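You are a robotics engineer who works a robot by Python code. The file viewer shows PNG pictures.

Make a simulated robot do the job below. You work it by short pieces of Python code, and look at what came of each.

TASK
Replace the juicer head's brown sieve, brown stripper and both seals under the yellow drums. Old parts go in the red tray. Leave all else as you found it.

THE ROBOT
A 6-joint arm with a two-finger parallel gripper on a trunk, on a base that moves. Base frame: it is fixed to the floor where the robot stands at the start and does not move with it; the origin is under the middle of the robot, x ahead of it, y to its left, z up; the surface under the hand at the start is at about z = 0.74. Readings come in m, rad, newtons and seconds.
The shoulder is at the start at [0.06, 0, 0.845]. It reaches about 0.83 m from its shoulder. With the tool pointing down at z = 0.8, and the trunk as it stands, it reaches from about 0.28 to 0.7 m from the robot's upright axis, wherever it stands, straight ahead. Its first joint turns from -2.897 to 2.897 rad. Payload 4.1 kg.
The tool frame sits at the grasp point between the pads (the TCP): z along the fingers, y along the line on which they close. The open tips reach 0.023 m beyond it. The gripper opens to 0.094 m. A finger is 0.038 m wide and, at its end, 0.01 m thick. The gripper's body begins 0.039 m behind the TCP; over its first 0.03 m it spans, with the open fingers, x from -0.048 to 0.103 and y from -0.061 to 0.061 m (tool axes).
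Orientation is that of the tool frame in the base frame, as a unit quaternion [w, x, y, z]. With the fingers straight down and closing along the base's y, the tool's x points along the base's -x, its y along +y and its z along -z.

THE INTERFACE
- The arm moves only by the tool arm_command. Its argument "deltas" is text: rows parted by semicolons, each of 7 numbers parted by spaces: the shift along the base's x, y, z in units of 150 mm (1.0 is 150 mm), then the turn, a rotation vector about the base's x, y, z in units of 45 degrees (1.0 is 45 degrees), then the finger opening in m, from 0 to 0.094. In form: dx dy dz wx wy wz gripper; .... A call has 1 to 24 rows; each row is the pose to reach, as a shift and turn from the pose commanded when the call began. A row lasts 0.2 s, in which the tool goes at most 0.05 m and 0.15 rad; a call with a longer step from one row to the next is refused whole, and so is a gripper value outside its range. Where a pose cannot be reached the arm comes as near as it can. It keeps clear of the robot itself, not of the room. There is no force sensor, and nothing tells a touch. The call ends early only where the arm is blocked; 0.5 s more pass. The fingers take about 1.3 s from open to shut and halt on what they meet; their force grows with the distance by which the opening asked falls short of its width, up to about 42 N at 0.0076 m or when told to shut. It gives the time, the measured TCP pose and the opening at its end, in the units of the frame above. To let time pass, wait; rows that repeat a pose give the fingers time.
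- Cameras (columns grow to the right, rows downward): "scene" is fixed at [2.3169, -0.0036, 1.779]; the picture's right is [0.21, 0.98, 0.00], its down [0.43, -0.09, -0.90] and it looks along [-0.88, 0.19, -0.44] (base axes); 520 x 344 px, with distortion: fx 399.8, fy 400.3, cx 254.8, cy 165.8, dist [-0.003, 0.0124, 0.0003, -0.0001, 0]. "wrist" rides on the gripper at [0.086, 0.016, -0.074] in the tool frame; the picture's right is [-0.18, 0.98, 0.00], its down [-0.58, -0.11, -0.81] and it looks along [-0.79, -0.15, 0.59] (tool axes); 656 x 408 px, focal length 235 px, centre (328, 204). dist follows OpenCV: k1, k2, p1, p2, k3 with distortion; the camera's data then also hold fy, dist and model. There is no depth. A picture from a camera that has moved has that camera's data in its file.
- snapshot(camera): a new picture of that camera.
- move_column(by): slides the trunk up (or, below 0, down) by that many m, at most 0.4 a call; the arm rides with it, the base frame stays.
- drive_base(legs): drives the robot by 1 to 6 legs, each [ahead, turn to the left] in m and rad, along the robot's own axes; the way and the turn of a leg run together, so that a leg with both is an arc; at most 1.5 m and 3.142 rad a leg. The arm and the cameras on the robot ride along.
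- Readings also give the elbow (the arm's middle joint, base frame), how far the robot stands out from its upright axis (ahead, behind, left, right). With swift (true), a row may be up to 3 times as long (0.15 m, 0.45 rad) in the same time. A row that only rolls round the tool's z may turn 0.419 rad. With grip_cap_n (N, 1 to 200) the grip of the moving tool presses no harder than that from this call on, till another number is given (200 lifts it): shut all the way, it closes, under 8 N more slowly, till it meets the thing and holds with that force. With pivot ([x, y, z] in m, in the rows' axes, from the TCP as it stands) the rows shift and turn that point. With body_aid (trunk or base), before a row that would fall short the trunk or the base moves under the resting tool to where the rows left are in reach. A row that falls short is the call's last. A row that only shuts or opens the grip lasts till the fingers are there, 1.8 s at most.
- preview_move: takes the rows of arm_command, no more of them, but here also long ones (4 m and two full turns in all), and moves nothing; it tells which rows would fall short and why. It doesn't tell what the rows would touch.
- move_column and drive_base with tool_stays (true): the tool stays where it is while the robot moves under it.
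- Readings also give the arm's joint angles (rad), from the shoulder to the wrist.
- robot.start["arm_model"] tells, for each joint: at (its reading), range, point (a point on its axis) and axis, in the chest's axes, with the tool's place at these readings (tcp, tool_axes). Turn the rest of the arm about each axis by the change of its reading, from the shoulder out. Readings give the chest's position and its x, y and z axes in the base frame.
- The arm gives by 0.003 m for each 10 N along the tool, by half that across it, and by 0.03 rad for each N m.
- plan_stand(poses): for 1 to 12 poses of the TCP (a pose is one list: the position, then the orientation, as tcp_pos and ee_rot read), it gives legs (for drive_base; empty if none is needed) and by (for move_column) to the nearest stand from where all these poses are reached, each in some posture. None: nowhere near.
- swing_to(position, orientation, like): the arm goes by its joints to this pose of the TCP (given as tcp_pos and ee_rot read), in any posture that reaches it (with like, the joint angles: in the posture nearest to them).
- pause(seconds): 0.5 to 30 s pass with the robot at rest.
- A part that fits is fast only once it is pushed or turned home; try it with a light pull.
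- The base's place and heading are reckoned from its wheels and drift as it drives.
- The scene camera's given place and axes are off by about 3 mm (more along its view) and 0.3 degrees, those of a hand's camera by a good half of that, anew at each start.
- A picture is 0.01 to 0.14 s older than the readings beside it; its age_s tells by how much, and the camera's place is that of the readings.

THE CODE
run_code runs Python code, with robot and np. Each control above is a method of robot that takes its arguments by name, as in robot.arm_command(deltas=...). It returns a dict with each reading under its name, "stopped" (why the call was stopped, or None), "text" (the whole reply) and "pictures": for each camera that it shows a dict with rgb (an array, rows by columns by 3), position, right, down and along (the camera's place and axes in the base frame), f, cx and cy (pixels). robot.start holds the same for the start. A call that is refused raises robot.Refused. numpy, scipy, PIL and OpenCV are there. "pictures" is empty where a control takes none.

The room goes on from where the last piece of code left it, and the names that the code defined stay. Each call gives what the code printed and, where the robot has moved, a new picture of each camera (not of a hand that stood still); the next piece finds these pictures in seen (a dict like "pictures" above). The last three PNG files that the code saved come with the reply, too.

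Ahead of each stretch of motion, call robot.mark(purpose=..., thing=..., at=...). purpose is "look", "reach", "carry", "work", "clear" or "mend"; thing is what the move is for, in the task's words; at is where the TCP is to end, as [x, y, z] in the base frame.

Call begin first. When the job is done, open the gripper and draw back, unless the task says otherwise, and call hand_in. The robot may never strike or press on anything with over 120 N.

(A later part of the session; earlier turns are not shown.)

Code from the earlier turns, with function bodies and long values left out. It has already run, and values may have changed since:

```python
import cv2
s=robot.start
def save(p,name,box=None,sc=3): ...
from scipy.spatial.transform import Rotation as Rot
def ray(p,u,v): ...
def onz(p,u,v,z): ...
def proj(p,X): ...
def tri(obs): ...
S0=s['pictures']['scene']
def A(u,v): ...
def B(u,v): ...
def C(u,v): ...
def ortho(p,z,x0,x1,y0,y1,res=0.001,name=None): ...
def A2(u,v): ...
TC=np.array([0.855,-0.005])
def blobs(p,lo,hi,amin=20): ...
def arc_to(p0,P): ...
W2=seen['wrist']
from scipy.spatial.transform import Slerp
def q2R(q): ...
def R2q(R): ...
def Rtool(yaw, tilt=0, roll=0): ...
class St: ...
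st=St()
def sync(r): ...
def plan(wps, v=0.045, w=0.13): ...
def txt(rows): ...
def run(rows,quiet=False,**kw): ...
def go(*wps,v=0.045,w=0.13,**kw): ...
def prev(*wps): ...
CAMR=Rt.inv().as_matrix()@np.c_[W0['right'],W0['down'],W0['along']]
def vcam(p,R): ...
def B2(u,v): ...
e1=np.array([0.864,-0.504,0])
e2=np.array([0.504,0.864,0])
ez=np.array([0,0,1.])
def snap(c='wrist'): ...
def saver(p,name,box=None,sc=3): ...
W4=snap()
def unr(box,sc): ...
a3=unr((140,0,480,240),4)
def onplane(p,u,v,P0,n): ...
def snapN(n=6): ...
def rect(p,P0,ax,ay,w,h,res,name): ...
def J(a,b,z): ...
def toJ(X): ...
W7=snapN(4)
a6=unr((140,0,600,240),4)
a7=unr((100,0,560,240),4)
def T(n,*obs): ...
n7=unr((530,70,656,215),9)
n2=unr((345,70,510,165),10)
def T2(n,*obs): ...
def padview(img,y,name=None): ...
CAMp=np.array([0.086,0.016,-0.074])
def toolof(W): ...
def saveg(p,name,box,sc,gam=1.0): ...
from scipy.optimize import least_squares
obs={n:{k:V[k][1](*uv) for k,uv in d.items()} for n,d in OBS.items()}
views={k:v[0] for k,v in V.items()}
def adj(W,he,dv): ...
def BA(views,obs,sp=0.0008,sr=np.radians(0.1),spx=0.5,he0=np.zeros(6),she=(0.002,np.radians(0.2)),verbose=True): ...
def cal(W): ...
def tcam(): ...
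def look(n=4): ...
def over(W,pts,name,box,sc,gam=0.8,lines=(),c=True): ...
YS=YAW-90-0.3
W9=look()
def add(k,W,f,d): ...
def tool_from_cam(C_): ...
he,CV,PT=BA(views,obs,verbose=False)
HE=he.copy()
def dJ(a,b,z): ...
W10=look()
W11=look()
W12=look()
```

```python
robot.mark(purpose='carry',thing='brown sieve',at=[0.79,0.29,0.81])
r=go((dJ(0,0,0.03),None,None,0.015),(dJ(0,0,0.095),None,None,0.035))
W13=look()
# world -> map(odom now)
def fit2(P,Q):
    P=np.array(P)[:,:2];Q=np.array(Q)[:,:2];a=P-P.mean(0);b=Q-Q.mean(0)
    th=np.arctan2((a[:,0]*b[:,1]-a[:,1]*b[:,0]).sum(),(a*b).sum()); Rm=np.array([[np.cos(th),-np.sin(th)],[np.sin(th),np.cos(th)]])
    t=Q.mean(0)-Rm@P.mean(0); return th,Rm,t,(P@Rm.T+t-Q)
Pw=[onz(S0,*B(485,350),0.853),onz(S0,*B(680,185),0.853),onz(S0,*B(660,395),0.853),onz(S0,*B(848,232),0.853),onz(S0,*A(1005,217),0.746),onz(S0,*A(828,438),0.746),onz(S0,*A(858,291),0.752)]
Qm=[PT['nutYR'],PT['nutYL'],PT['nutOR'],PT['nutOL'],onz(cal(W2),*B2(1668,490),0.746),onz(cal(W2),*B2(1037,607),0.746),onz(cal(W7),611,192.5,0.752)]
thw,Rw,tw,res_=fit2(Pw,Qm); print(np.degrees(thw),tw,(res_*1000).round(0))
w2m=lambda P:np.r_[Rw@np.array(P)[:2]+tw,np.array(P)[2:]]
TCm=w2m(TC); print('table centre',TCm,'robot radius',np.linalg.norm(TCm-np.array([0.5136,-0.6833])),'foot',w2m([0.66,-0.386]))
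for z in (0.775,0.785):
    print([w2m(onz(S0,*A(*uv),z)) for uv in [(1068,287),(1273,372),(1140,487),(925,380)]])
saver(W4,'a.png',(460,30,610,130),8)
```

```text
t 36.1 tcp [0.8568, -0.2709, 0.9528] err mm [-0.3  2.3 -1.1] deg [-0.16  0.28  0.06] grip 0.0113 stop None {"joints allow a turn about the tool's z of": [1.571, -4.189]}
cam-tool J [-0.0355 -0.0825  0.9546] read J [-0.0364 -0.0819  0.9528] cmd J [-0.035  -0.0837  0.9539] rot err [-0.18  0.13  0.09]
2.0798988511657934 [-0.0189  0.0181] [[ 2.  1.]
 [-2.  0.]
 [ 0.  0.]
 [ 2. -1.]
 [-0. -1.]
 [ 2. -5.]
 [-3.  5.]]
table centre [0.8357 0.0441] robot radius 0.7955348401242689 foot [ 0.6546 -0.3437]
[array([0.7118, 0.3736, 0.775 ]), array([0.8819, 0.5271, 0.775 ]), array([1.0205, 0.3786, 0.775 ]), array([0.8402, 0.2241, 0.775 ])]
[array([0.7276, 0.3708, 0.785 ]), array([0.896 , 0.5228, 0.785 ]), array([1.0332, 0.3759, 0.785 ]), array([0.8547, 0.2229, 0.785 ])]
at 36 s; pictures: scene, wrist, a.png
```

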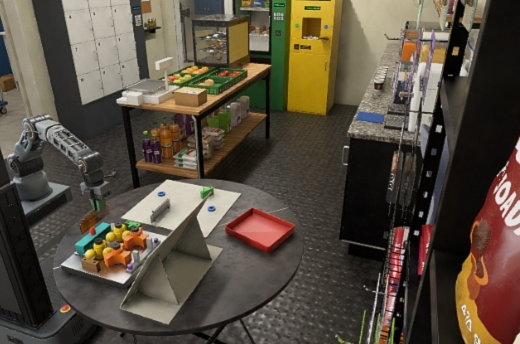

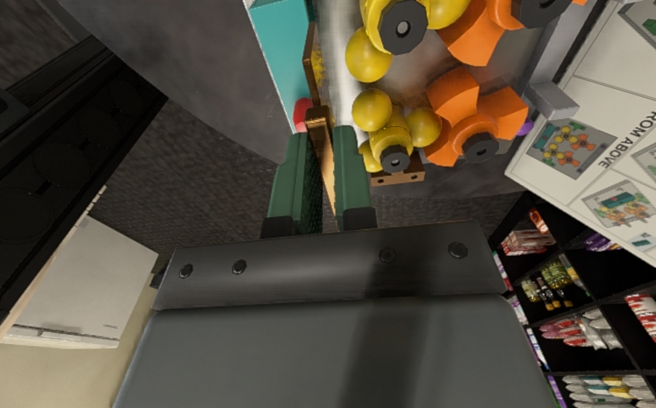

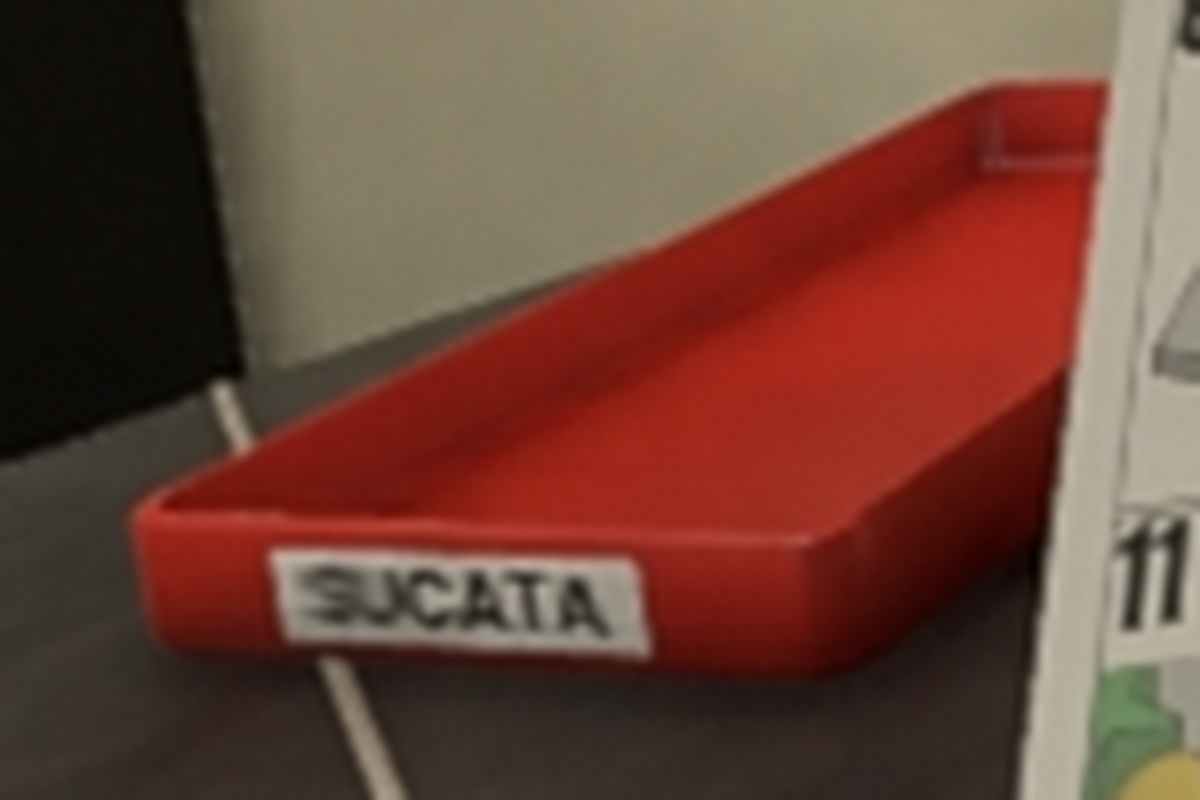

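```python
def stand(theta,R_): t=np.radians(theta); return TCm-R_*np.array([np.cos(t),np.sin(t)])
# test, for the later stand, how far back the first joint may swing
sh=np.array([0.5136,-0.6833])+0.06*np.array([np.cos(2.631),np.sin(2.631)])
for rel in (125,132):
    b_=2.631-np.radians(rel); prev((np.r_[sh+0.59*np.array([np.cos(b_),np.sin(b_)]),0.83],Rtool(np.degrees(b_)+20)))
def drive(P):
    leg=arc_to(st.r['robot x, y, heading'],P); print('leg',leg)
    r=robot.drive_base(legs=[leg]); print({k:r.get(k) for k in ('time','robot x, y, heading','tcp_pos','stopped','cut short','gripper_width')})
    sync(r); W=snap(); p,R=toolof(W); st.p=(st.p+p)/2; return r
r=drive(stand(-8,0.77))
W14=look()
```

```text
every row is in reach
every row is in reach
leg [0.9976749676914083, -1.1492458031267399]
{'time': 41.3, 'robot x, y, heading': [0.0728, 0.135, 1.477], 'tcp_pos': [0.593, -0.0053, 0.9536], 'stopped': None, 'cut short': 'leg 1', 'gripper_width': 0.0113}
cam-tool J [-0.3992  0.0157  0.9542] read J [-0.3982  0.0146  0.9536] cmd J [-0.3987  0.0151  0.9539] rot err [ 0.02 -0.14 -0.26]
at 41 s; pictures: scene, wrist
```

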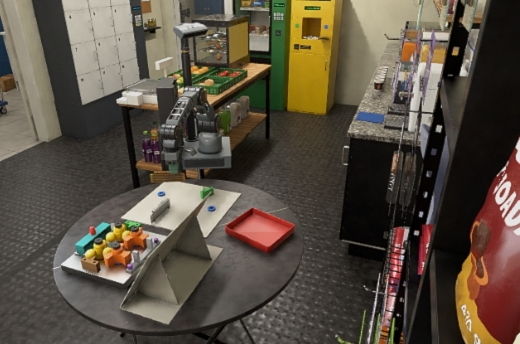

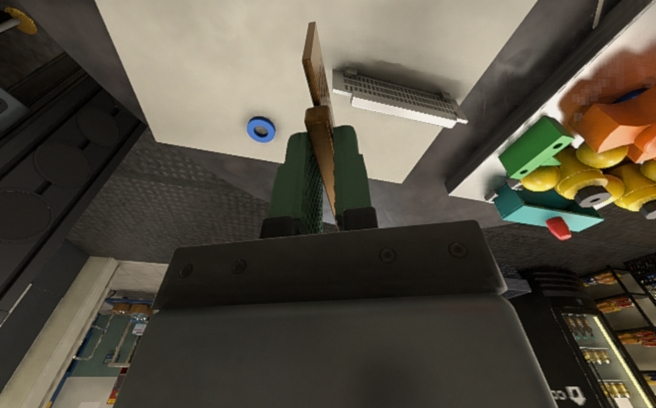

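```python
save(W14,'a.png',(420,80,656,260),7)
save(W14,'b.png',(120,0,480,200),5)
```

```text
at 41 s; pictures: a.png, b.png
```

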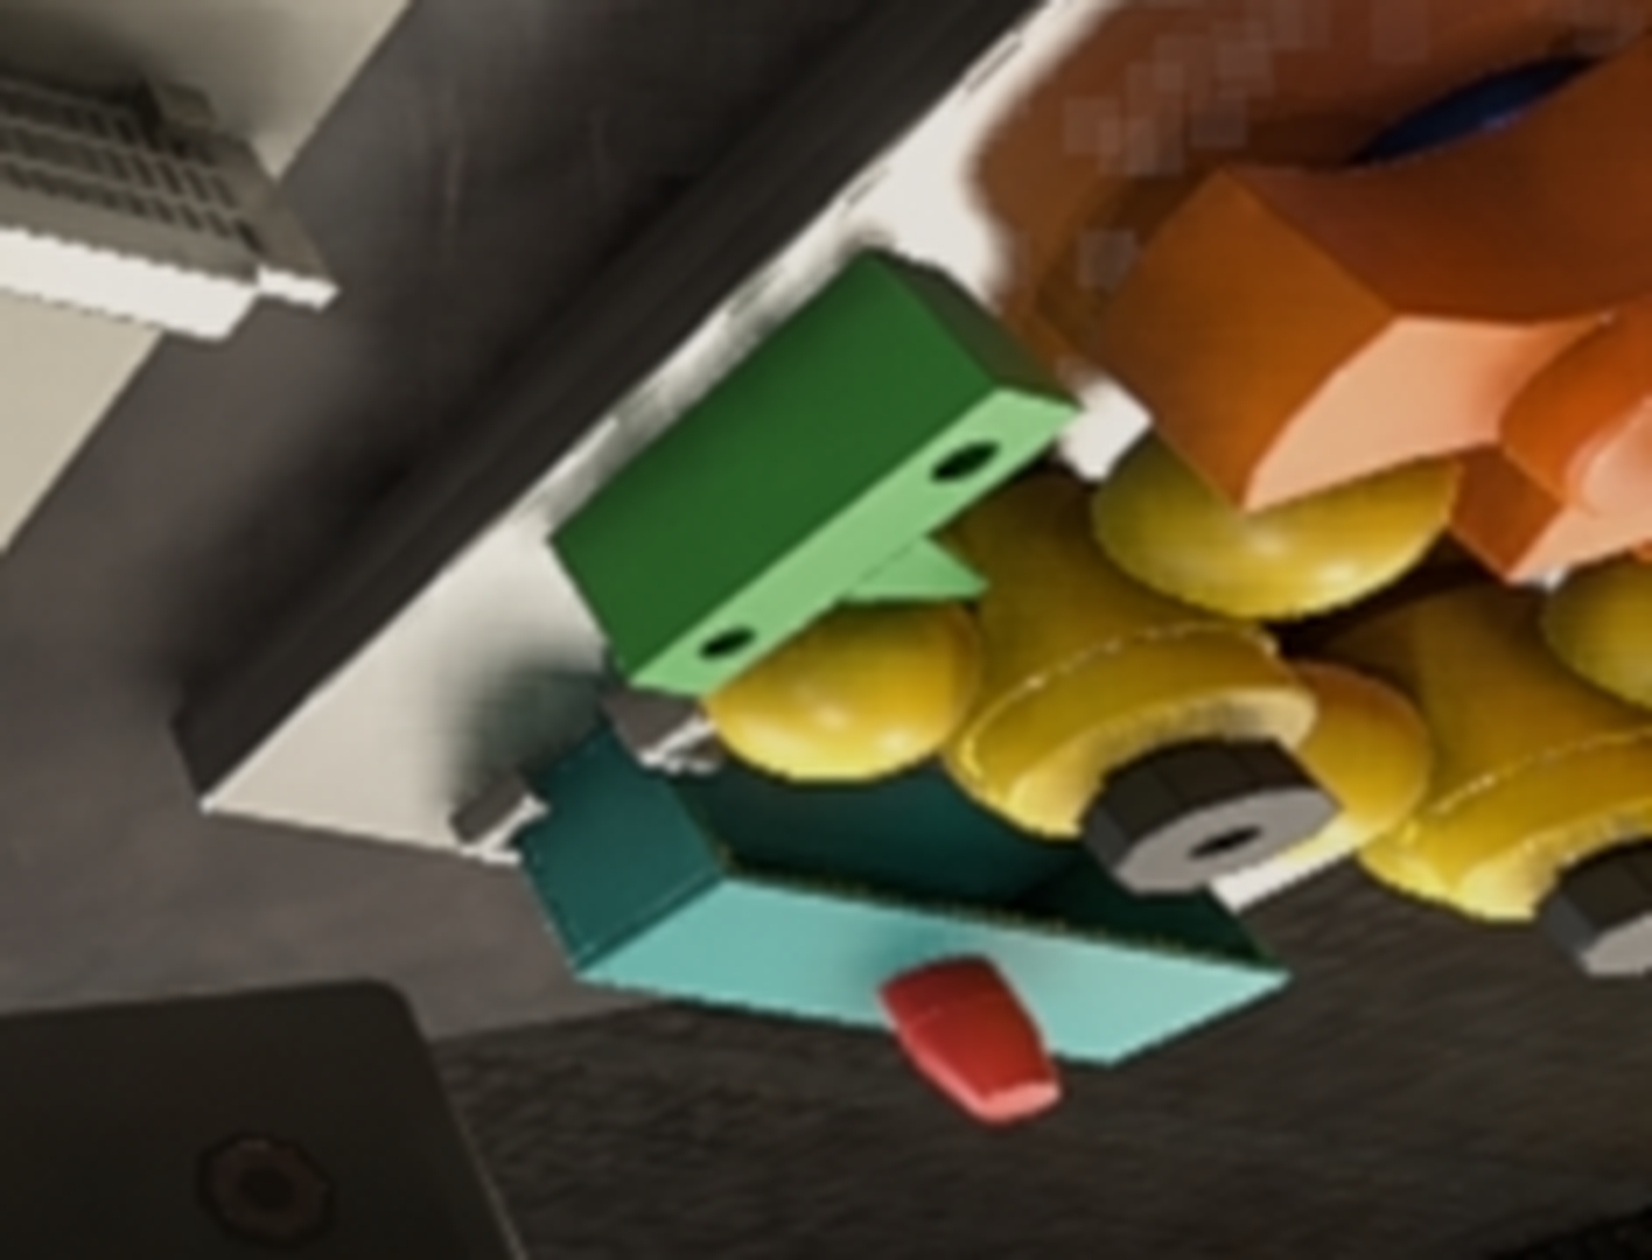

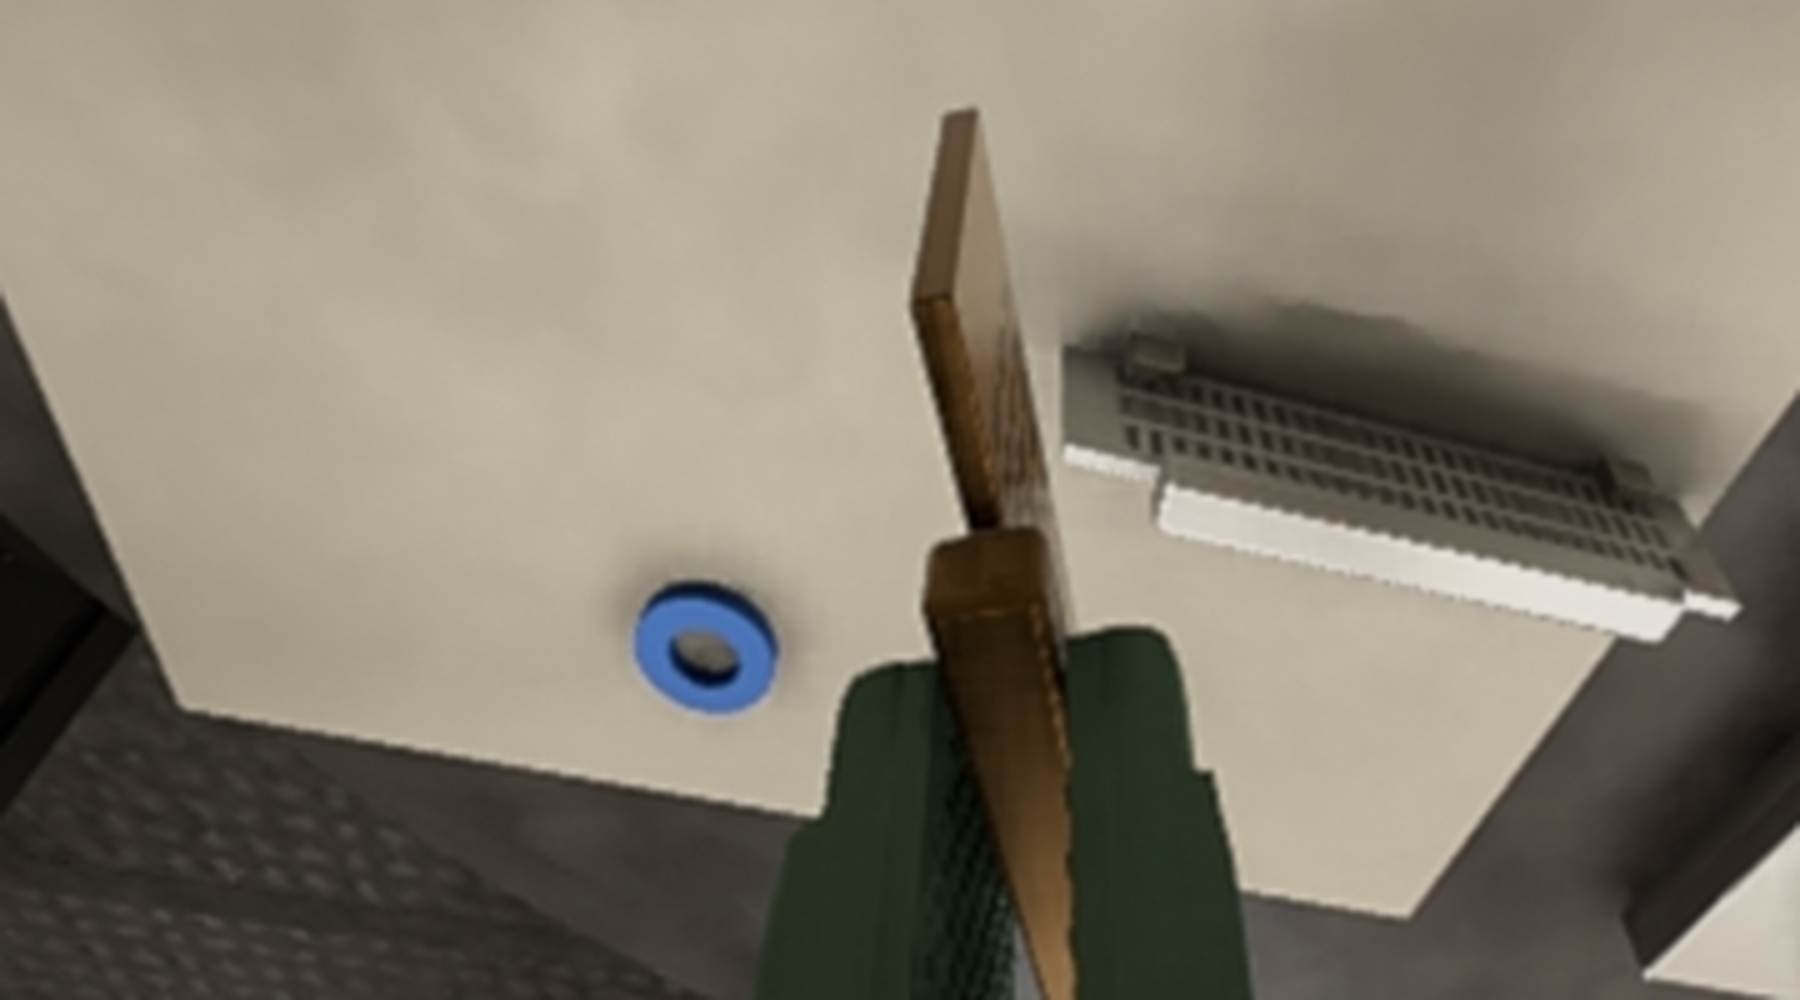

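```python
def unf(box,sc): return lambda u,v:(box[0]+u/sc-0.5,box[1]+v/sc-0.5)
st.th=0.0; st.t=np.zeros(3)
def Rom(): return Rot.from_rotvec([0,0,st.th])
def o2m(p): return Rom().apply(np.array(p,float))+st.t
def m2o(p): return Rom().inv().apply(np.array(p,float)-st.t)
def xf(W,th,t):
    R=Rot.from_rotvec([0,0,th]); q=dict(W)
    q['position']=R.apply(W['position'])+t
    for k in('right','down','along'): q[k]=R.apply(W[k])
    return q
def snap(c='wrist'):
    p=robot.snapshot(camera=c)['pictures'][c]
    if c!='wrist': return p
    q=xf(p,st.th,st.t); q['tcp']=o2m(st.r['tcp_pos']); return q
def sync(r):
    st.p=o2m(r['tcp_pos']); st.R=Rom()*q2R(r['ee_rot']); st.r=r
def txt(rows):
    Ri=Rom().inv()
    return '; '.join(' '.join('%.5f'%x for x in [*(Ri.apply(p-st.p)/0.15),*(Ri.apply((R*st.R.inv()).as_rotvec())/(np.pi/4)),g]) for p,R,g in rows)
def run(rows,quiet=False,**kw):
    while rows:
        ch,rows=rows[:24],rows[24:]
        r=robot.arm_command(deltas=txt(ch),**kw)
        st.p,st.R,st.g=ch[-1]; st.r=r
        e=o2m(r['tcp_pos'])-st.p; er=(Rom()*q2R(r['ee_rot'])*st.R.inv()).as_rotvec()
        extra={k:v for k,v in r.items() if k not in s and k!='pictures' and not k.startswith('joints allow')}
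        if not quiet: print('t',r['time'],'J',toJ(o2m(r['tcp_pos'])),'errJ mm',(np.array([e@e1,e@e2,e[2]])*1000).round(1),'deg',np.degrees(er).round(2),'grip',r['gripper_width'],'stop',r['stopped'],extra)
        if r['stopped'] or np.linalg.norm(e)>0.015:
            print('!!!',r['text']); sync(r); raise RuntimeError('stopped')
    return r
def look(n=4):
    W=snapN(n); p,R=toolof(W); W['cmd']=st.p.copy(); W['cmdR']=st.R
    print('cam-tool J',toJ(p),'read J',toJ(W['tcp']),'cmd J',toJ(st.p),'rot err',np.degrees((R*st.R.inv()).as_rotvec()).round(2))
    return W
def mark(purpose,thing,at): robot.mark(purpose=purpose,thing=thing,at=[round(float(x),3) for x in m2o(at)])
def locate(Ws,apply=True):
    # Ws: list of (W, {name:(u,v)}); finds the turn about z and shift that put the pictures on the map
    c=toolof(Ws[0][0])[0]*[1,1,0]
    def tt(x): return c-Rot.from_rotvec([0,0,x[0]]).apply(c)+[x[1],x[2],x[3]]
    def res(x):
        return np.r_[np.concatenate([(proj(cal(xf(W,x[0],tt(x))),[PT[n] for n in d])-np.array(list(d.values()))).ravel() for W,d in Ws]),x[3]/0.001]
    sol=least_squares(res,np.zeros(4),x_scale=0.001,loss='soft_l1'); x=sol.x
    print('turn deg',np.degrees(x[0]).round(2),'shift at tool mm',(x[1:]*1000).round(1),'res',sol.fun.round(1))
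    if apply:
        t=tt(x)*[1,1,0]; R=Rot.from_rotvec([0,0,x[0]])
        st.th+=x[0]; st.t=R.apply(st.t)+t; st.p=R.apply(st.p)+t; st.R=R*st.R
        for W,d in Ws: W.update(xf(W,x[0],t)); W['tcp']=R.apply(W['tcp'])+t
def basepose():
    x,y,h=st.r['robot x, y, heading']; p=o2m([x,y,0]); return np.array([p[0],p[1],h+st.th])
def drive(P):
    leg=arc_to(basepose(),P); print('leg',leg)
    r=robot.drive_base(legs=[leg]); print({k:r.get(k) for k in ('time','robot x, y, heading','tcp_pos','stopped','cut short','gripper_width')})
    sync(r); W=snap(); p,R=toolof(W); st.p=(st.p+p)/2; print('base',basepose()); return r
f1=unf((420,80),7); f2=unf((120,0),5)
PT['nsR']=tri([(CV['7'],*n7(790,780)),(CV['2'],*n2(1490,185))])[0]
PT['nsFR']=tri([(CV['7'],*n7(497,783)),(CV['2'],*n2(1333,194))])[0]
PT['nsBR']=tri([(CV['7'],*n7(562,710)),(CV['2'],*n2(1320,143))])[0]
PT['nsL']=onz(CV['2'],*n2(150,568),PT['nsR'][2]); PT['nsFL']=onz(CV['2'],*n2(310,483),PT['nsFR'][2]); PT['nsBL']=onz(CV['2'],*n2(320,412),PT['nsFR'][2])
print({k:PT[k] for k in PT if k[:2]=='ns'})
d14=dict(gfar=f1(963,461),gnear=f1(728,643),nutYL=f1(1225,843),trBL=f1(730,875),trBR=f1(1293,975),trFL=f1(575,975),trFR=f1(1110,1065),red=f1(1022,1104),nsR=f1(336,297),nsBR=f1(258,290),nsFR=f1(220,340),nsL=f2(1063,453),nsBL=f2(1166,484),nsFL=f2(1157,528))
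locate([(W14,d14)])
print(basepose(),np.linalg.norm(basepose()[:2]-TCm))
print('seal1',onz(cal(W14),*f2(705,656),0.752),'mat',onz(cal(W14),*f2(182,709),0.746),onz(cal(W14),*f2(1410,917),0.746))
```

```text
{'nsR': array([ 0.7197, -0.1002,  0.7913]), 'nsFR': array([ 0.6994, -0.0932,  0.8024]), 'nsBR': array([ 0.7045, -0.0848,  0.8022]), 'nsL': array([ 0.5804, -0.0188,  0.7913]), 'nsFL': array([ 0.5966, -0.0326,  0.8024]), 'nsBL': array([ 0.6016, -0.0237,  0.8024])}
turn deg -0.17 shift at tool mm [-4.8 22.3 -0.1] res [ 0.4  1.2  0.1  0.7 -0.1 -0.4  0.2  0.4 -0.3  0.5  1.  -0.8  0.  -0.6 -0.5 -1.  -1.   0.5  0.6 -0.7  0.2 -0.3 -0.6  1.3  0.6 -0.6 -0.6 -0.1 -0.1]
[0.0684 0.1588 1.4741] 0.7757506776165396
seal1 [ 0.4636 -0.0641  0.752 ] mat [ 0.3006 -0.0384  0.746 ] [ 0.6472 -0.243   0.746 ]
at 41 s; pictures: none, as the robot has not moved
```

```python
def unit(d): d=np.radians(d); return np.array([np.cos(d),np.sin(d),0])
tn=np.array([0.716,0.373,0]); ta=unit(-49); tb=unit(41)     # tray: near corner, along label wall, inward
def TR(a,b,z): return tn+a*ta+b*tb+z*ez
def toT(X): X=np.array(X)-tn; return np.array([X@ta,X@tb,X[2]])
Rd=Rtool(-49,0,42)
tipS=np.array([-0.032,0,0.072])      # middle of the sieve's lower edge in the tool frame
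pd=TR(0.098,0.085,0.751)-Rd.apply(tipS); print(pd)
prev((pd+[0,0,0.07],Rd),(pd,Rd))
mark('carry','brown sieve',pd)
r=go((pd+[0,0,0.07],Rd,None))
W15=look()
tr_=[TR(0,0,.778),TR(0.197,0,.778),TR(0.197,0.23,.778),TR(0,0.23,.778),TR(0,0,.778)]
over(W15,[],'a.png',(0,0,656,260),2.7,lines=[tr_])
```

```text
[0.7871 0.3473 0.8045]
every row is in reach
t 43.5 J [-0.4094  0.4171  0.8751] errJ mm [-1.1 -0.   0.6] deg [ 0.24  0.35 -0.08] grip 0.0113 stop None {}
cam-tool J [-0.4097  0.4179  0.8761] read J [-0.4094  0.4171  0.8751] cmd J [-0.4082  0.4171  0.8745] rot err [ 0.28  0.36 -0.  ]
at 43 s; pictures: scene, wrist, a.png
```

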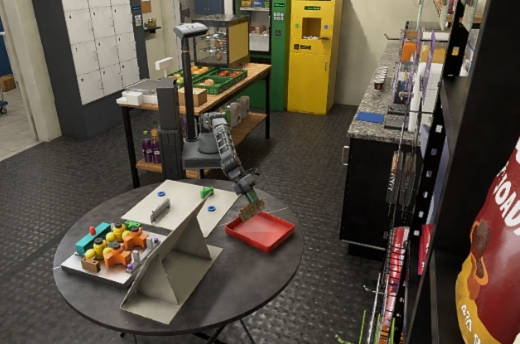

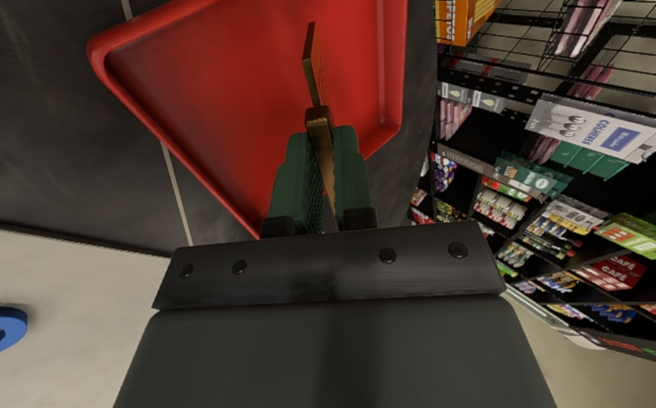

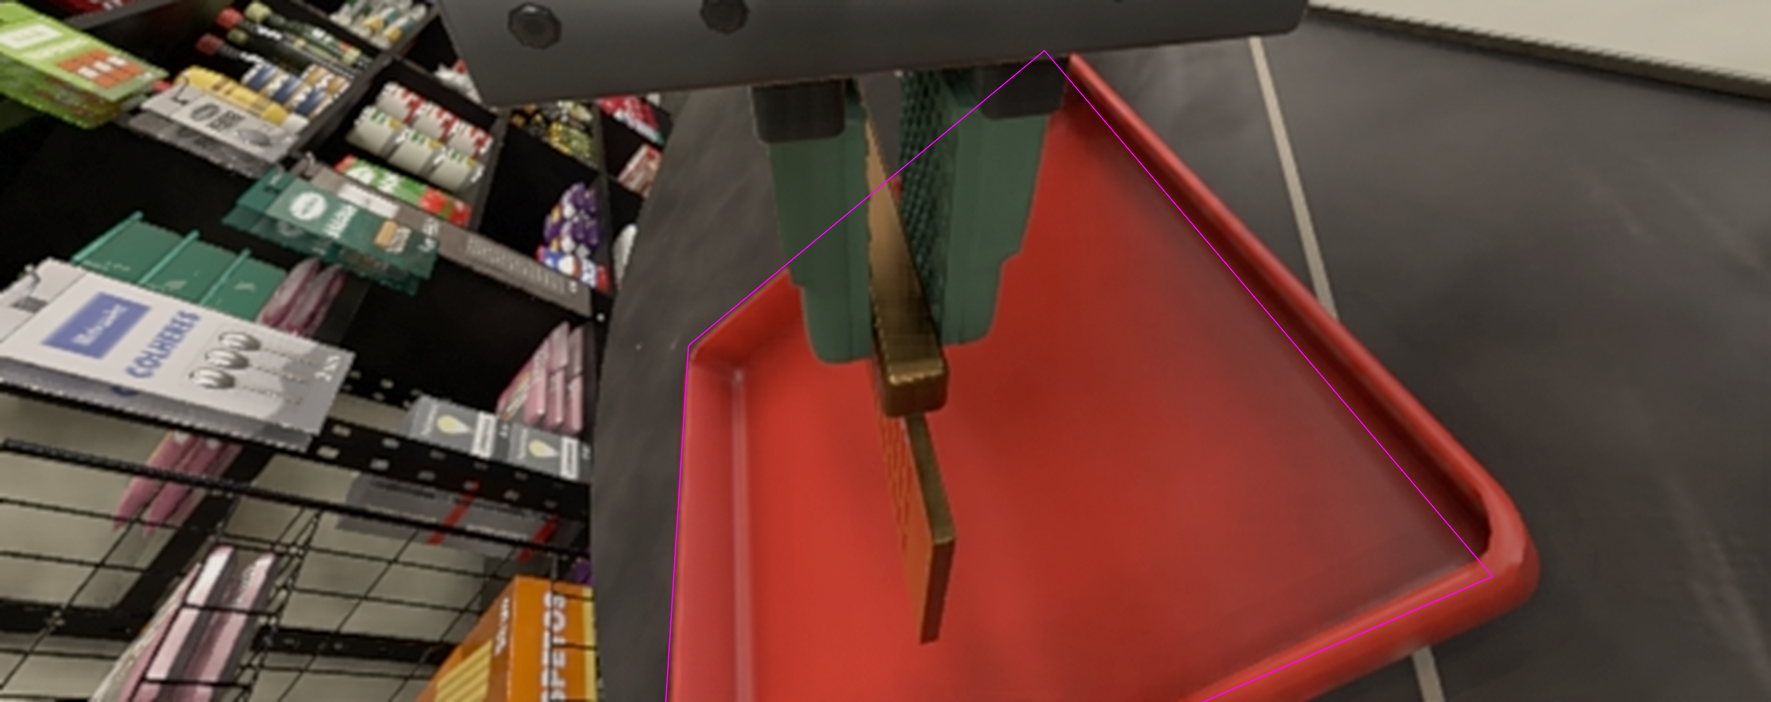

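```python
pd=TR(0.098,0.080,0.7495)-Rd.apply(tipS)
r=go((pd+[0,0,0.015],None,None,0.03),(pd,None,None,0.012))
mark('clear','brown sieve',pd+[0,0,0.1])
r=go((None,None,0.028))
zt=Rd.apply([0,0,1])
r=go((pd-0.02*zt-[0,0,0.002],None,None,0.01),(pd-0.05*zt+[0,0,0.04],None,None))
W16=look()
over(W16,[],'a.png',(0,0,656,260),2.7,lines=[tr_])
```

```text
t 44.6 J [-0.409   0.4131  0.8028] errJ mm [ 0.8  0.8 -0.2] deg [ 0.17 -0.17 -0.06] grip 0.0113 stop None {}
t 45.4 J [-0.4089  0.4132  0.8031] errJ mm [0.9 0.8 0.1] deg [ 0.17 -0.17 -0.06] grip 0.028 stop None {}
t 46.7 J [-0.4255  0.3812  0.8807] errJ mm [-4.9  0.5  0.5] deg [0.22 0.04 0.06] grip 0.028 stop None {}
cam-tool J [-0.4252  0.3804  0.8807] read J [-0.4255  0.3812  0.8807] cmd J [-0.4206  0.3807  0.8802] rot err [ 0.28  0.04 -0.11]
at 47 s; pictures: scene, wrist, a.png
```

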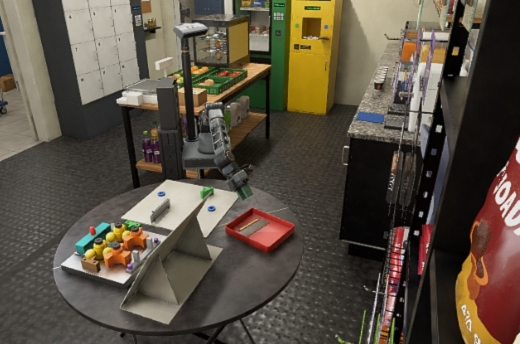

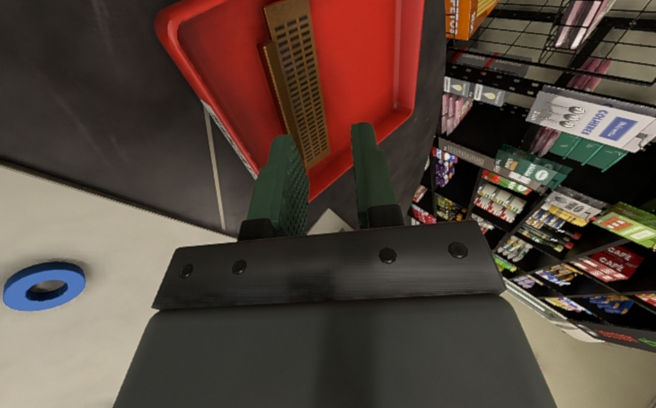

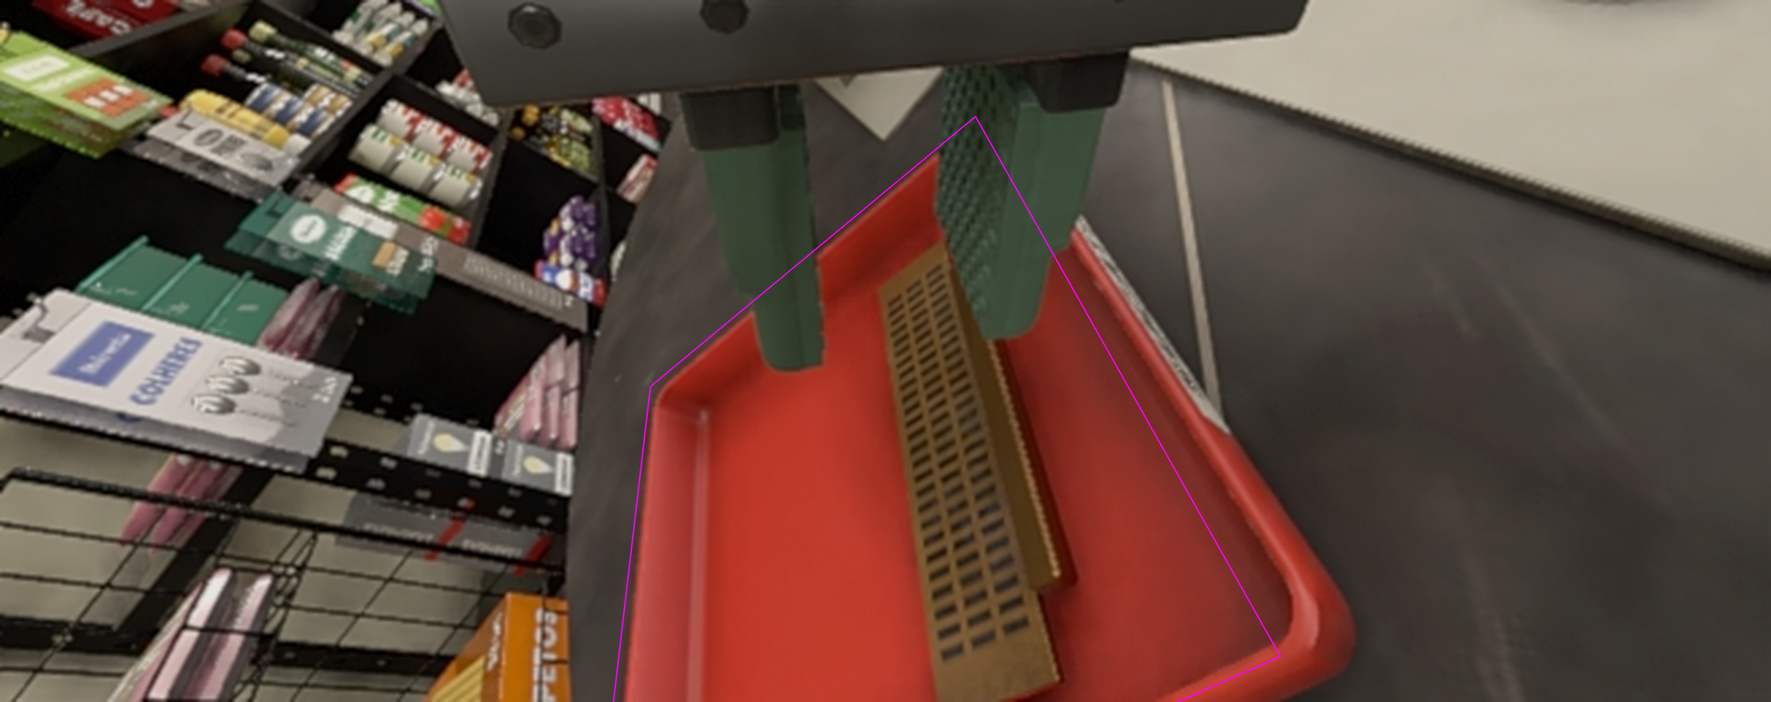

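```python
def prepose(Pstand,p,R):
    # pose to take now so that the drive to Pstand leaves the tool at p,R
    b=basepose(); leg=arc_to(b,Pstand); Rz=Rot.from_rotvec([0,0,-leg[1]])
    return np.r_[b[:2],0]+Rz.apply(np.array(p)-np.r_[Pstand,0]), Rz*R
JS=stand(73,0.76)
pp,RRp=prepose(JS,J(0.11,-0.03,0.94),Rtool(YS)); print(pp,arc_to(basepose(),JS))
prev((pp,RRp))
mark('reach','brown stripper',J(0.125,-0.02,0.824))
mid=(st.p+pp)/2; mid[2]=0.94
r=go((mid,Slerp([0,1],Rot.concatenate([st.R,RRp]))(0.5),0.06),(pp,RRp,0.088))
W17=look()
r=drive(JS)
W18=look()
over(W18,list(PT.values()),'a.png',(120,0,560,240),4)
```

```text
[ 0.5308 -0.1404  0.94  ] [-1.082057153396452, 1.3429323147770482]
every row is in reach
t 50.1 J [-0.383 -0.131  0.942] errJ mm [0.8 2.5 2. ] deg [ 0.16 -0.02 -0.08] grip 0.0882 stop None {}
cam-tool J [-0.3821 -0.1296  0.9408] read J [-0.383 -0.131  0.942] cmd J [-0.3838 -0.1335  0.94  ] rot err [ 0.13  0.01 -0.23]
leg [-1.082057153396452, 1.3429323147770482]
{'time': 55.4, 'robot x, y, heading': [0.6276, -0.6516, 2.902], 'tcp_pos': [0.9934, -0.2364, 0.9407], 'stopped': None, 'cut short': 'leg 1', 'gripper_width': 0.0882}
base [ 0.621  -0.6294  2.8991]
cam-tool J [0.0488 0.0329 0.9404] read J [0.0489 0.0323 0.9407] cmd J [0.0488 0.0326 0.9406] rot err [-0.07  0.15  0.19]
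at 55 s; pictures: scene, wrist, a.png
```

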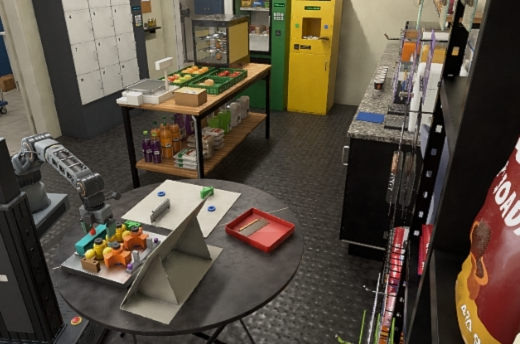

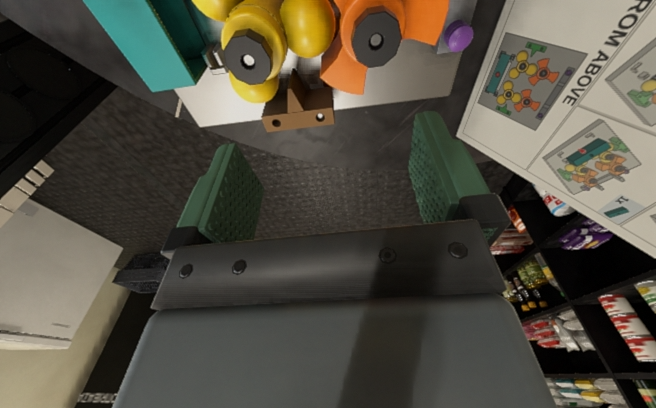

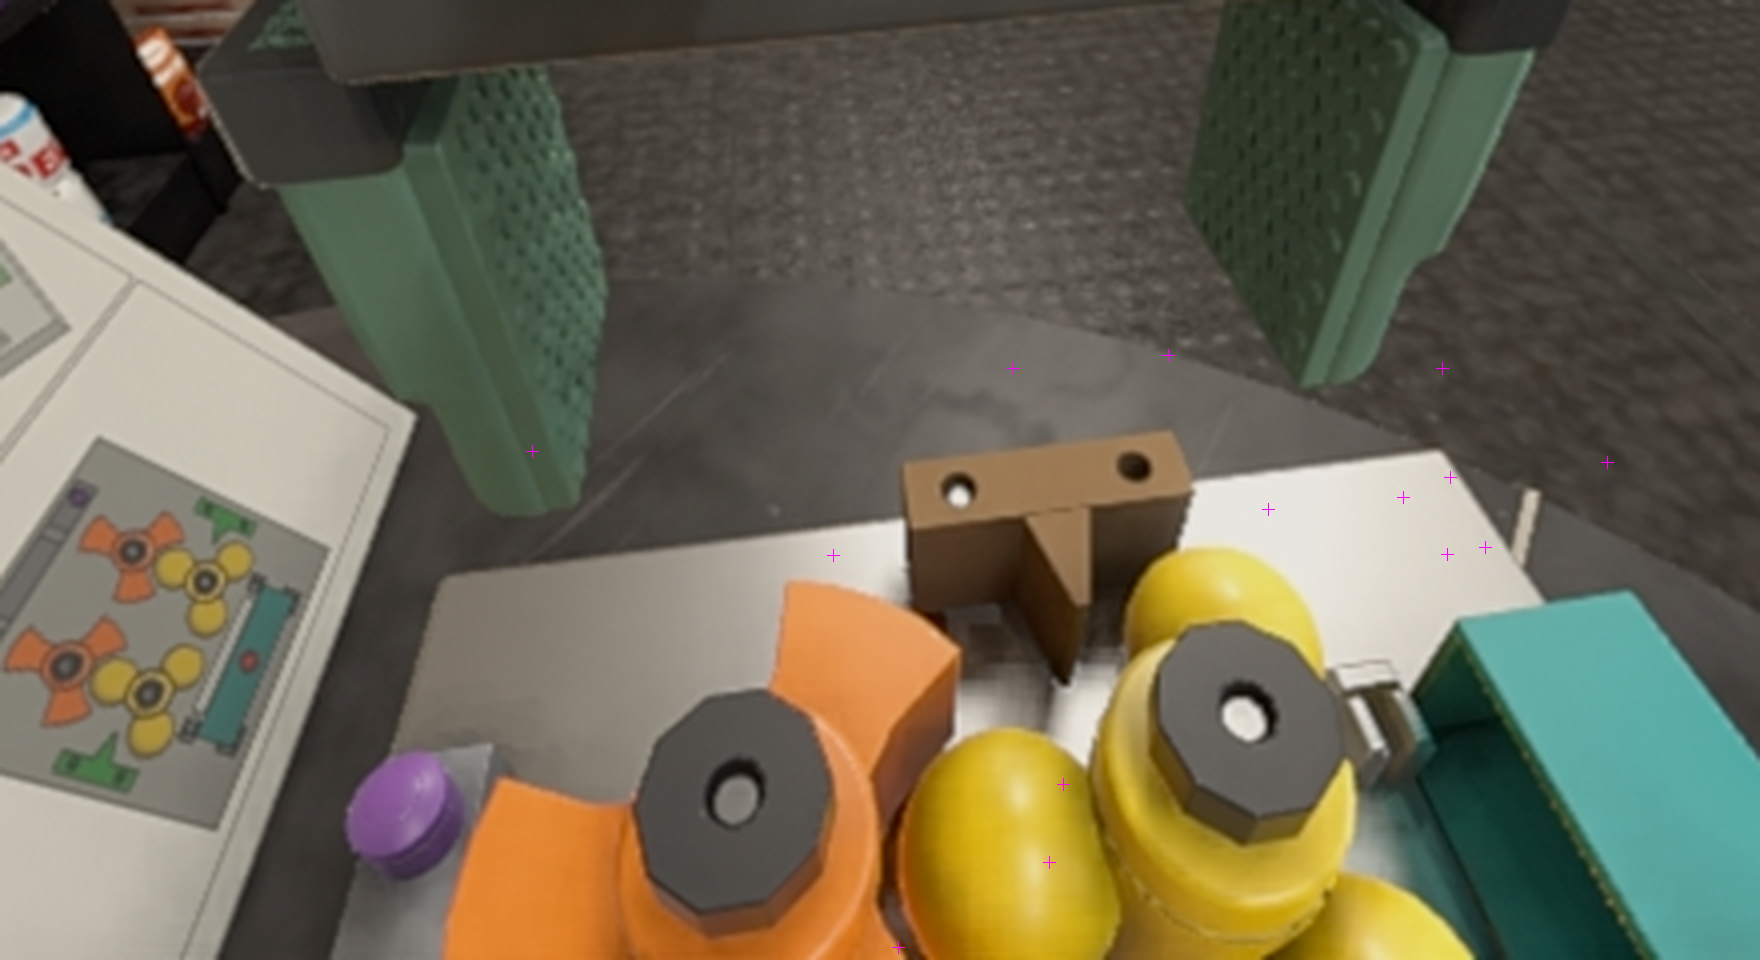

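```python
f=unr((120,0,560,240),4)
d18=dict(nutYR=f(1249,711),nutOR=f(736,792),bfar=f(959,490),bnear=f(1134,466),trBR=f(1461,622),trFR=f(1631,592),plFR=f(1442,450),plBR=f(442,576))
locate([(W18,d18)])
b=basepose(); print(b,np.linalg.norm(b[:2]-TCm),np.degrees(np.arctan2(*(TCm-b[:2])[::-1])))
ft=w2m([0.66,-0.386])-b[:2]; print('foot in robot frame',Rot.from_rotvec([0,0,-b[2]]).apply(np.r_[ft,0]))
S3=snap('scene'); save(S3,'a.png',(0,200,200,344),7)
def shift(Sa,Sb,box):
    g=lambda S:cv2.cvtColor(S['rgb'],cv2.COLOR_RGB2GRAY)[box[1]:box[3],box[0]:box[2]].astype(np.float32)
    return np.round(cv2.phaseCorrelate(g(Sa),g(Sb))[0],2)
print(shift(S0,S3,(115,265,225,335)),shift(S0,S3,(200,260,320,344)))
```

```text
turn deg -1.67 shift at tool mm [ 21.2 -32.1   0.7] res [-1.3  0.4  0.7  0.4 -1.4  0.7 -1.  -0.1  0.9  0.3 -0.3 -1.1  1.3 -0.6  2.8 -0.3  0.7]
[ 0.6302 -0.6507  2.87  ] 0.7245150176397268 73.52729758040334
foot in robot frame [ 0.0588 -0.3022  0.    ]
[-0.09  0.04] [-0.04  0.03]
at 55 s; pictures: a.png
```

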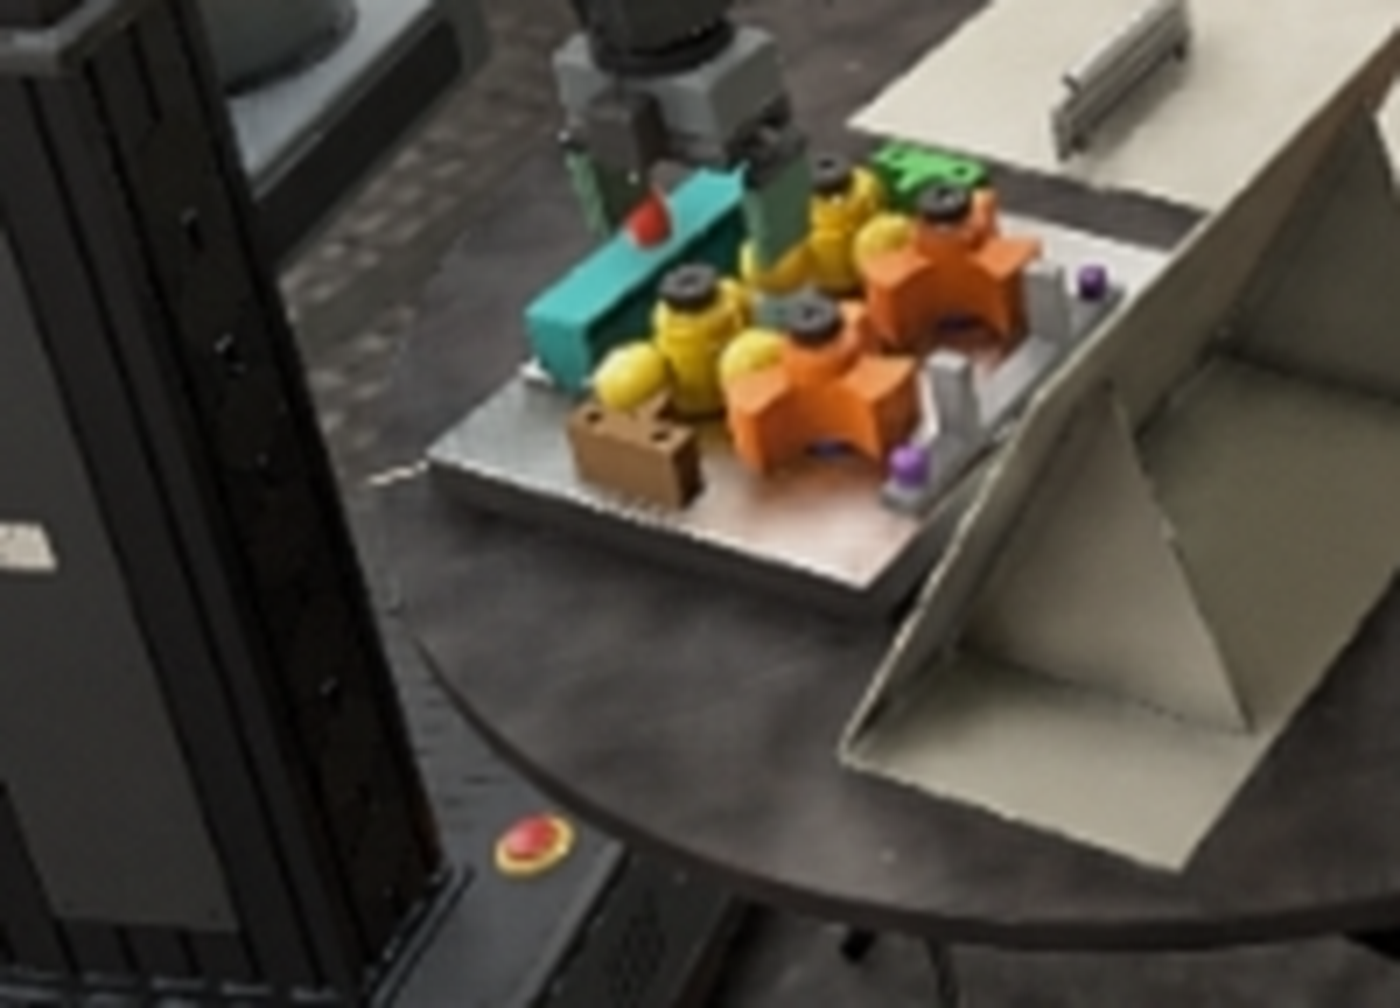

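```python
def BA(views,obs,spx=0.5,he0=np.zeros(6),she=(0.002,np.radians(0.2)),verbose=True):
    ks=list(views); ns=[n for n in obs if sum(k in views for k in obs[n])>1]
    SP=np.array([views[k].get('sig',[0.0008]*3+[np.radians(0.1)]*3) for k in ks])
    X0=[tri([(cal(views[k]),*uv) for k,uv in obs[n].items() if k in views])[0] for n in ns]
    IDX={k:[i for i,n in enumerate(ns) if k in obs[n]] for k in ks}; UV={k:np.array([obs[ns[i]][k] for i in IDX[k]]) for k in ks}
    TP={k:toolof(views[k]) for k in ks}
    def un(x): return x[:6],x[6:6+6*len(ks)].reshape(-1,6),x[6+6*len(ks):].reshape(-1,3)
    def res(x,split=False):
        he,dv,X=un(x); Mh=Rot.from_rotvec(he[3:]).as_matrix()@CAMR; C_={};out=[];lab=[]
        for i,k in enumerate(ks):
            p,R=TP[k]; R2=Rot.from_rotvec(dv[i,3:]).as_matrix()@R.as_matrix(); M=R2@Mh
            c=dict(position=p+dv[i,:3]+R2@(CAMp+he[:3]),right=M[:,0],down=M[:,1],along=M[:,2],f=234.7,cx=328.,cy=204.,rgb=views[k]['rgb']); C_[k]=c
            if IDX[k]:
                out.append((proj(c,X[IDX[k]])-UV[k])/spx)
                if split: lab+=[(ns[j],k) for j in IDX[k]]
        out=np.vstack(out)
        if split: return out*spx,lab,C_
        out=out/np.sqrt(np.sqrt(1+(out**2).sum(1,keepdims=True)/4))
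        return np.r_[out.ravel(),(he-he0)[:3]/she[0],(he-he0)[3:]/she[1],(dv/SP).ravel()]
    sol=least_squares(res,np.r_[HE,np.zeros(6*len(ks)),np.ravel(X0)],x_scale=0.001,max_nfev=25)
    he,dv,X=un(sol.x); e,lab,C_=res(sol.x,True)
    if verbose:
        print('rms px',np.sqrt((e**2).mean()).round(2),'he',(he[:3]*1000).round(1),np.degrees(he[3:]).round(2))
        for i,k in list(enumerate(ks))[-4:]: print(k,(dv[i,:3]*1000).round(1),np.degrees(dv[i,3:]).round(2))
        print([(l,x.round(1).tolist()) for l,x in zip(lab,e) if np.abs(x).max()>1.2])
    return he,C_,dict(zip(ns,X))
LOOSE=[0.003,0.003,0.0008]+list(np.radians([0.1,0.1,0.5]))
def addv(k,W,d,loose=True):
    if loose: W['sig']=LOOSE
    views[k]=W
    for n,uv in d.items(): obs.setdefault(n,{})[k]=uv
def refit(names=()):
    global HE,CV
    he,CV,P=BA(views,obs); HE=he.copy(); PT.update(P)
    for n in names: print(n,toJ(PT[n]))
for n,(u18,u6,u3) in dict(bFO=((903,464),(1325,417),(1105,562)),bNO=((1172,431),(1428,648),(1270,790)),bNI=((1194,493),(1355,662),(1210,803)),bFI=((905,530),(1268,428),(1055,570)),bW=((1083,604),(1228,543),(1047,686))).items():
    d18[n]=f(*u18); obs[n]={'6':a6(*u6),'3':a3(*u3)}
obs['bNIb']={'6':a6(1338,729),'7':a7(1272,428)}
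addv('18',W18,d18)
for n,(u7,u2) in dict(nsR=((790,780),(1490,185)),nsFR=((497,783),(1333,194)),nsBR=((562,710),(1320,143))).items(): obs[n]={'7':n7(*u7),'2':n2(*u2)}
for n,u2 in dict(nsL=(150,568),nsFL=(310,483),nsBL=(320,412)).items(): obs[n]={'2':n2(*u2)}
addv('14',W14,d14)
refit(['bFO','bNO','bNI','bFI','bW','bfar','bnear','bNIb','nutYR','nutYL','nutOR','nutOL','plFR','plBR','trBL','trFR','railFL','railFR','gfar','gnear'])
print(toJ(tool_from_cam(CV['18'])[0]))
```

```text
rms px 0.38 he [ 2.   1.1 -0.2] [ 0.03 -0.09  0.11]
8 [ 0.1 -0.5 -0.3] [-0.05 -0.05  0.26]
9 [-0.1  0.8  0.2] [ 0.02  0.01 -0.07]
18 [ 0.6 -0.   0.2] [ 0.02 -0.02 -0.14]
14 [-0.2 -0.7  0.2] [0.01 0.01 0.1 ]
[(('nutOL', '2'), [0.3, 1.6]), (('otip', '3'), [-1.3, 0.4]), (('bNI', '6'), [-1.2, 0.4]), (('railBR', '7'), [-1.5, 0.1]), (('railFR', '8'), [1.4, 0.3])]
bFO [0.1357 0.0146 0.8124]
bNO [ 0.1338 -0.0547  0.8136]
bNI [ 0.1165 -0.054   0.8128]
bFI [0.119  0.0161 0.8102]
bW [ 0.0939 -0.0194  0.8139]
bfar [0.1259 0.002  0.8128]
bnear [ 0.1254 -0.0419  0.8136]
bNIb [ 0.1174 -0.0537  0.7744]
nutYR [ 0.0539 -0.0314  0.8532]
nutYL [-0.0621 -0.0301  0.8526]
nutOR [0.0546 0.0496 0.8533]
nutOL [-0.0615  0.0532  0.8504]
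plFR [ 0.143  -0.1491  0.7734]
plBR [0.1488 0.1397 0.7688]
trBL [-0.0841 -0.091   0.8214]
trFR [ 0.0747 -0.1315  0.8229]
railFL [-0.0632 -0.0875  0.828 ]
railFR [ 0.0552 -0.0868  0.8277]
gfar [-0.1342  0.0046  0.8121]
gnear [-0.1344 -0.0397  0.8121]
[0.0838 0.0162 0.9406]
at 55 s; pictures: none, as the robot has not moved
```

```python
YS=-30.9
r=go((J(0.127,-0.0197,0.89),Rtool(YS),0.088),(J(0.127,-0.0197,0.845),None,None,0.025))
W19=look()
over(W19,list(PT.values()),'a.png',(160,0,500,240),5)
```

```text
t 57.0 J [ 0.1272 -0.0213  0.8459] errJ mm [ 0.1 -1.5  0.9] deg [0.03 0.11 0.47] grip 0.0882 stop None {}
cam-tool J [ 0.1248 -0.02    0.8458] read J [ 0.1272 -0.0213  0.8459] cmd J [ 0.1271 -0.0197  0.845 ] rot err [-0.02  0.09  0.32]
at 57 s; pictures: scene, wrist, a.png
```

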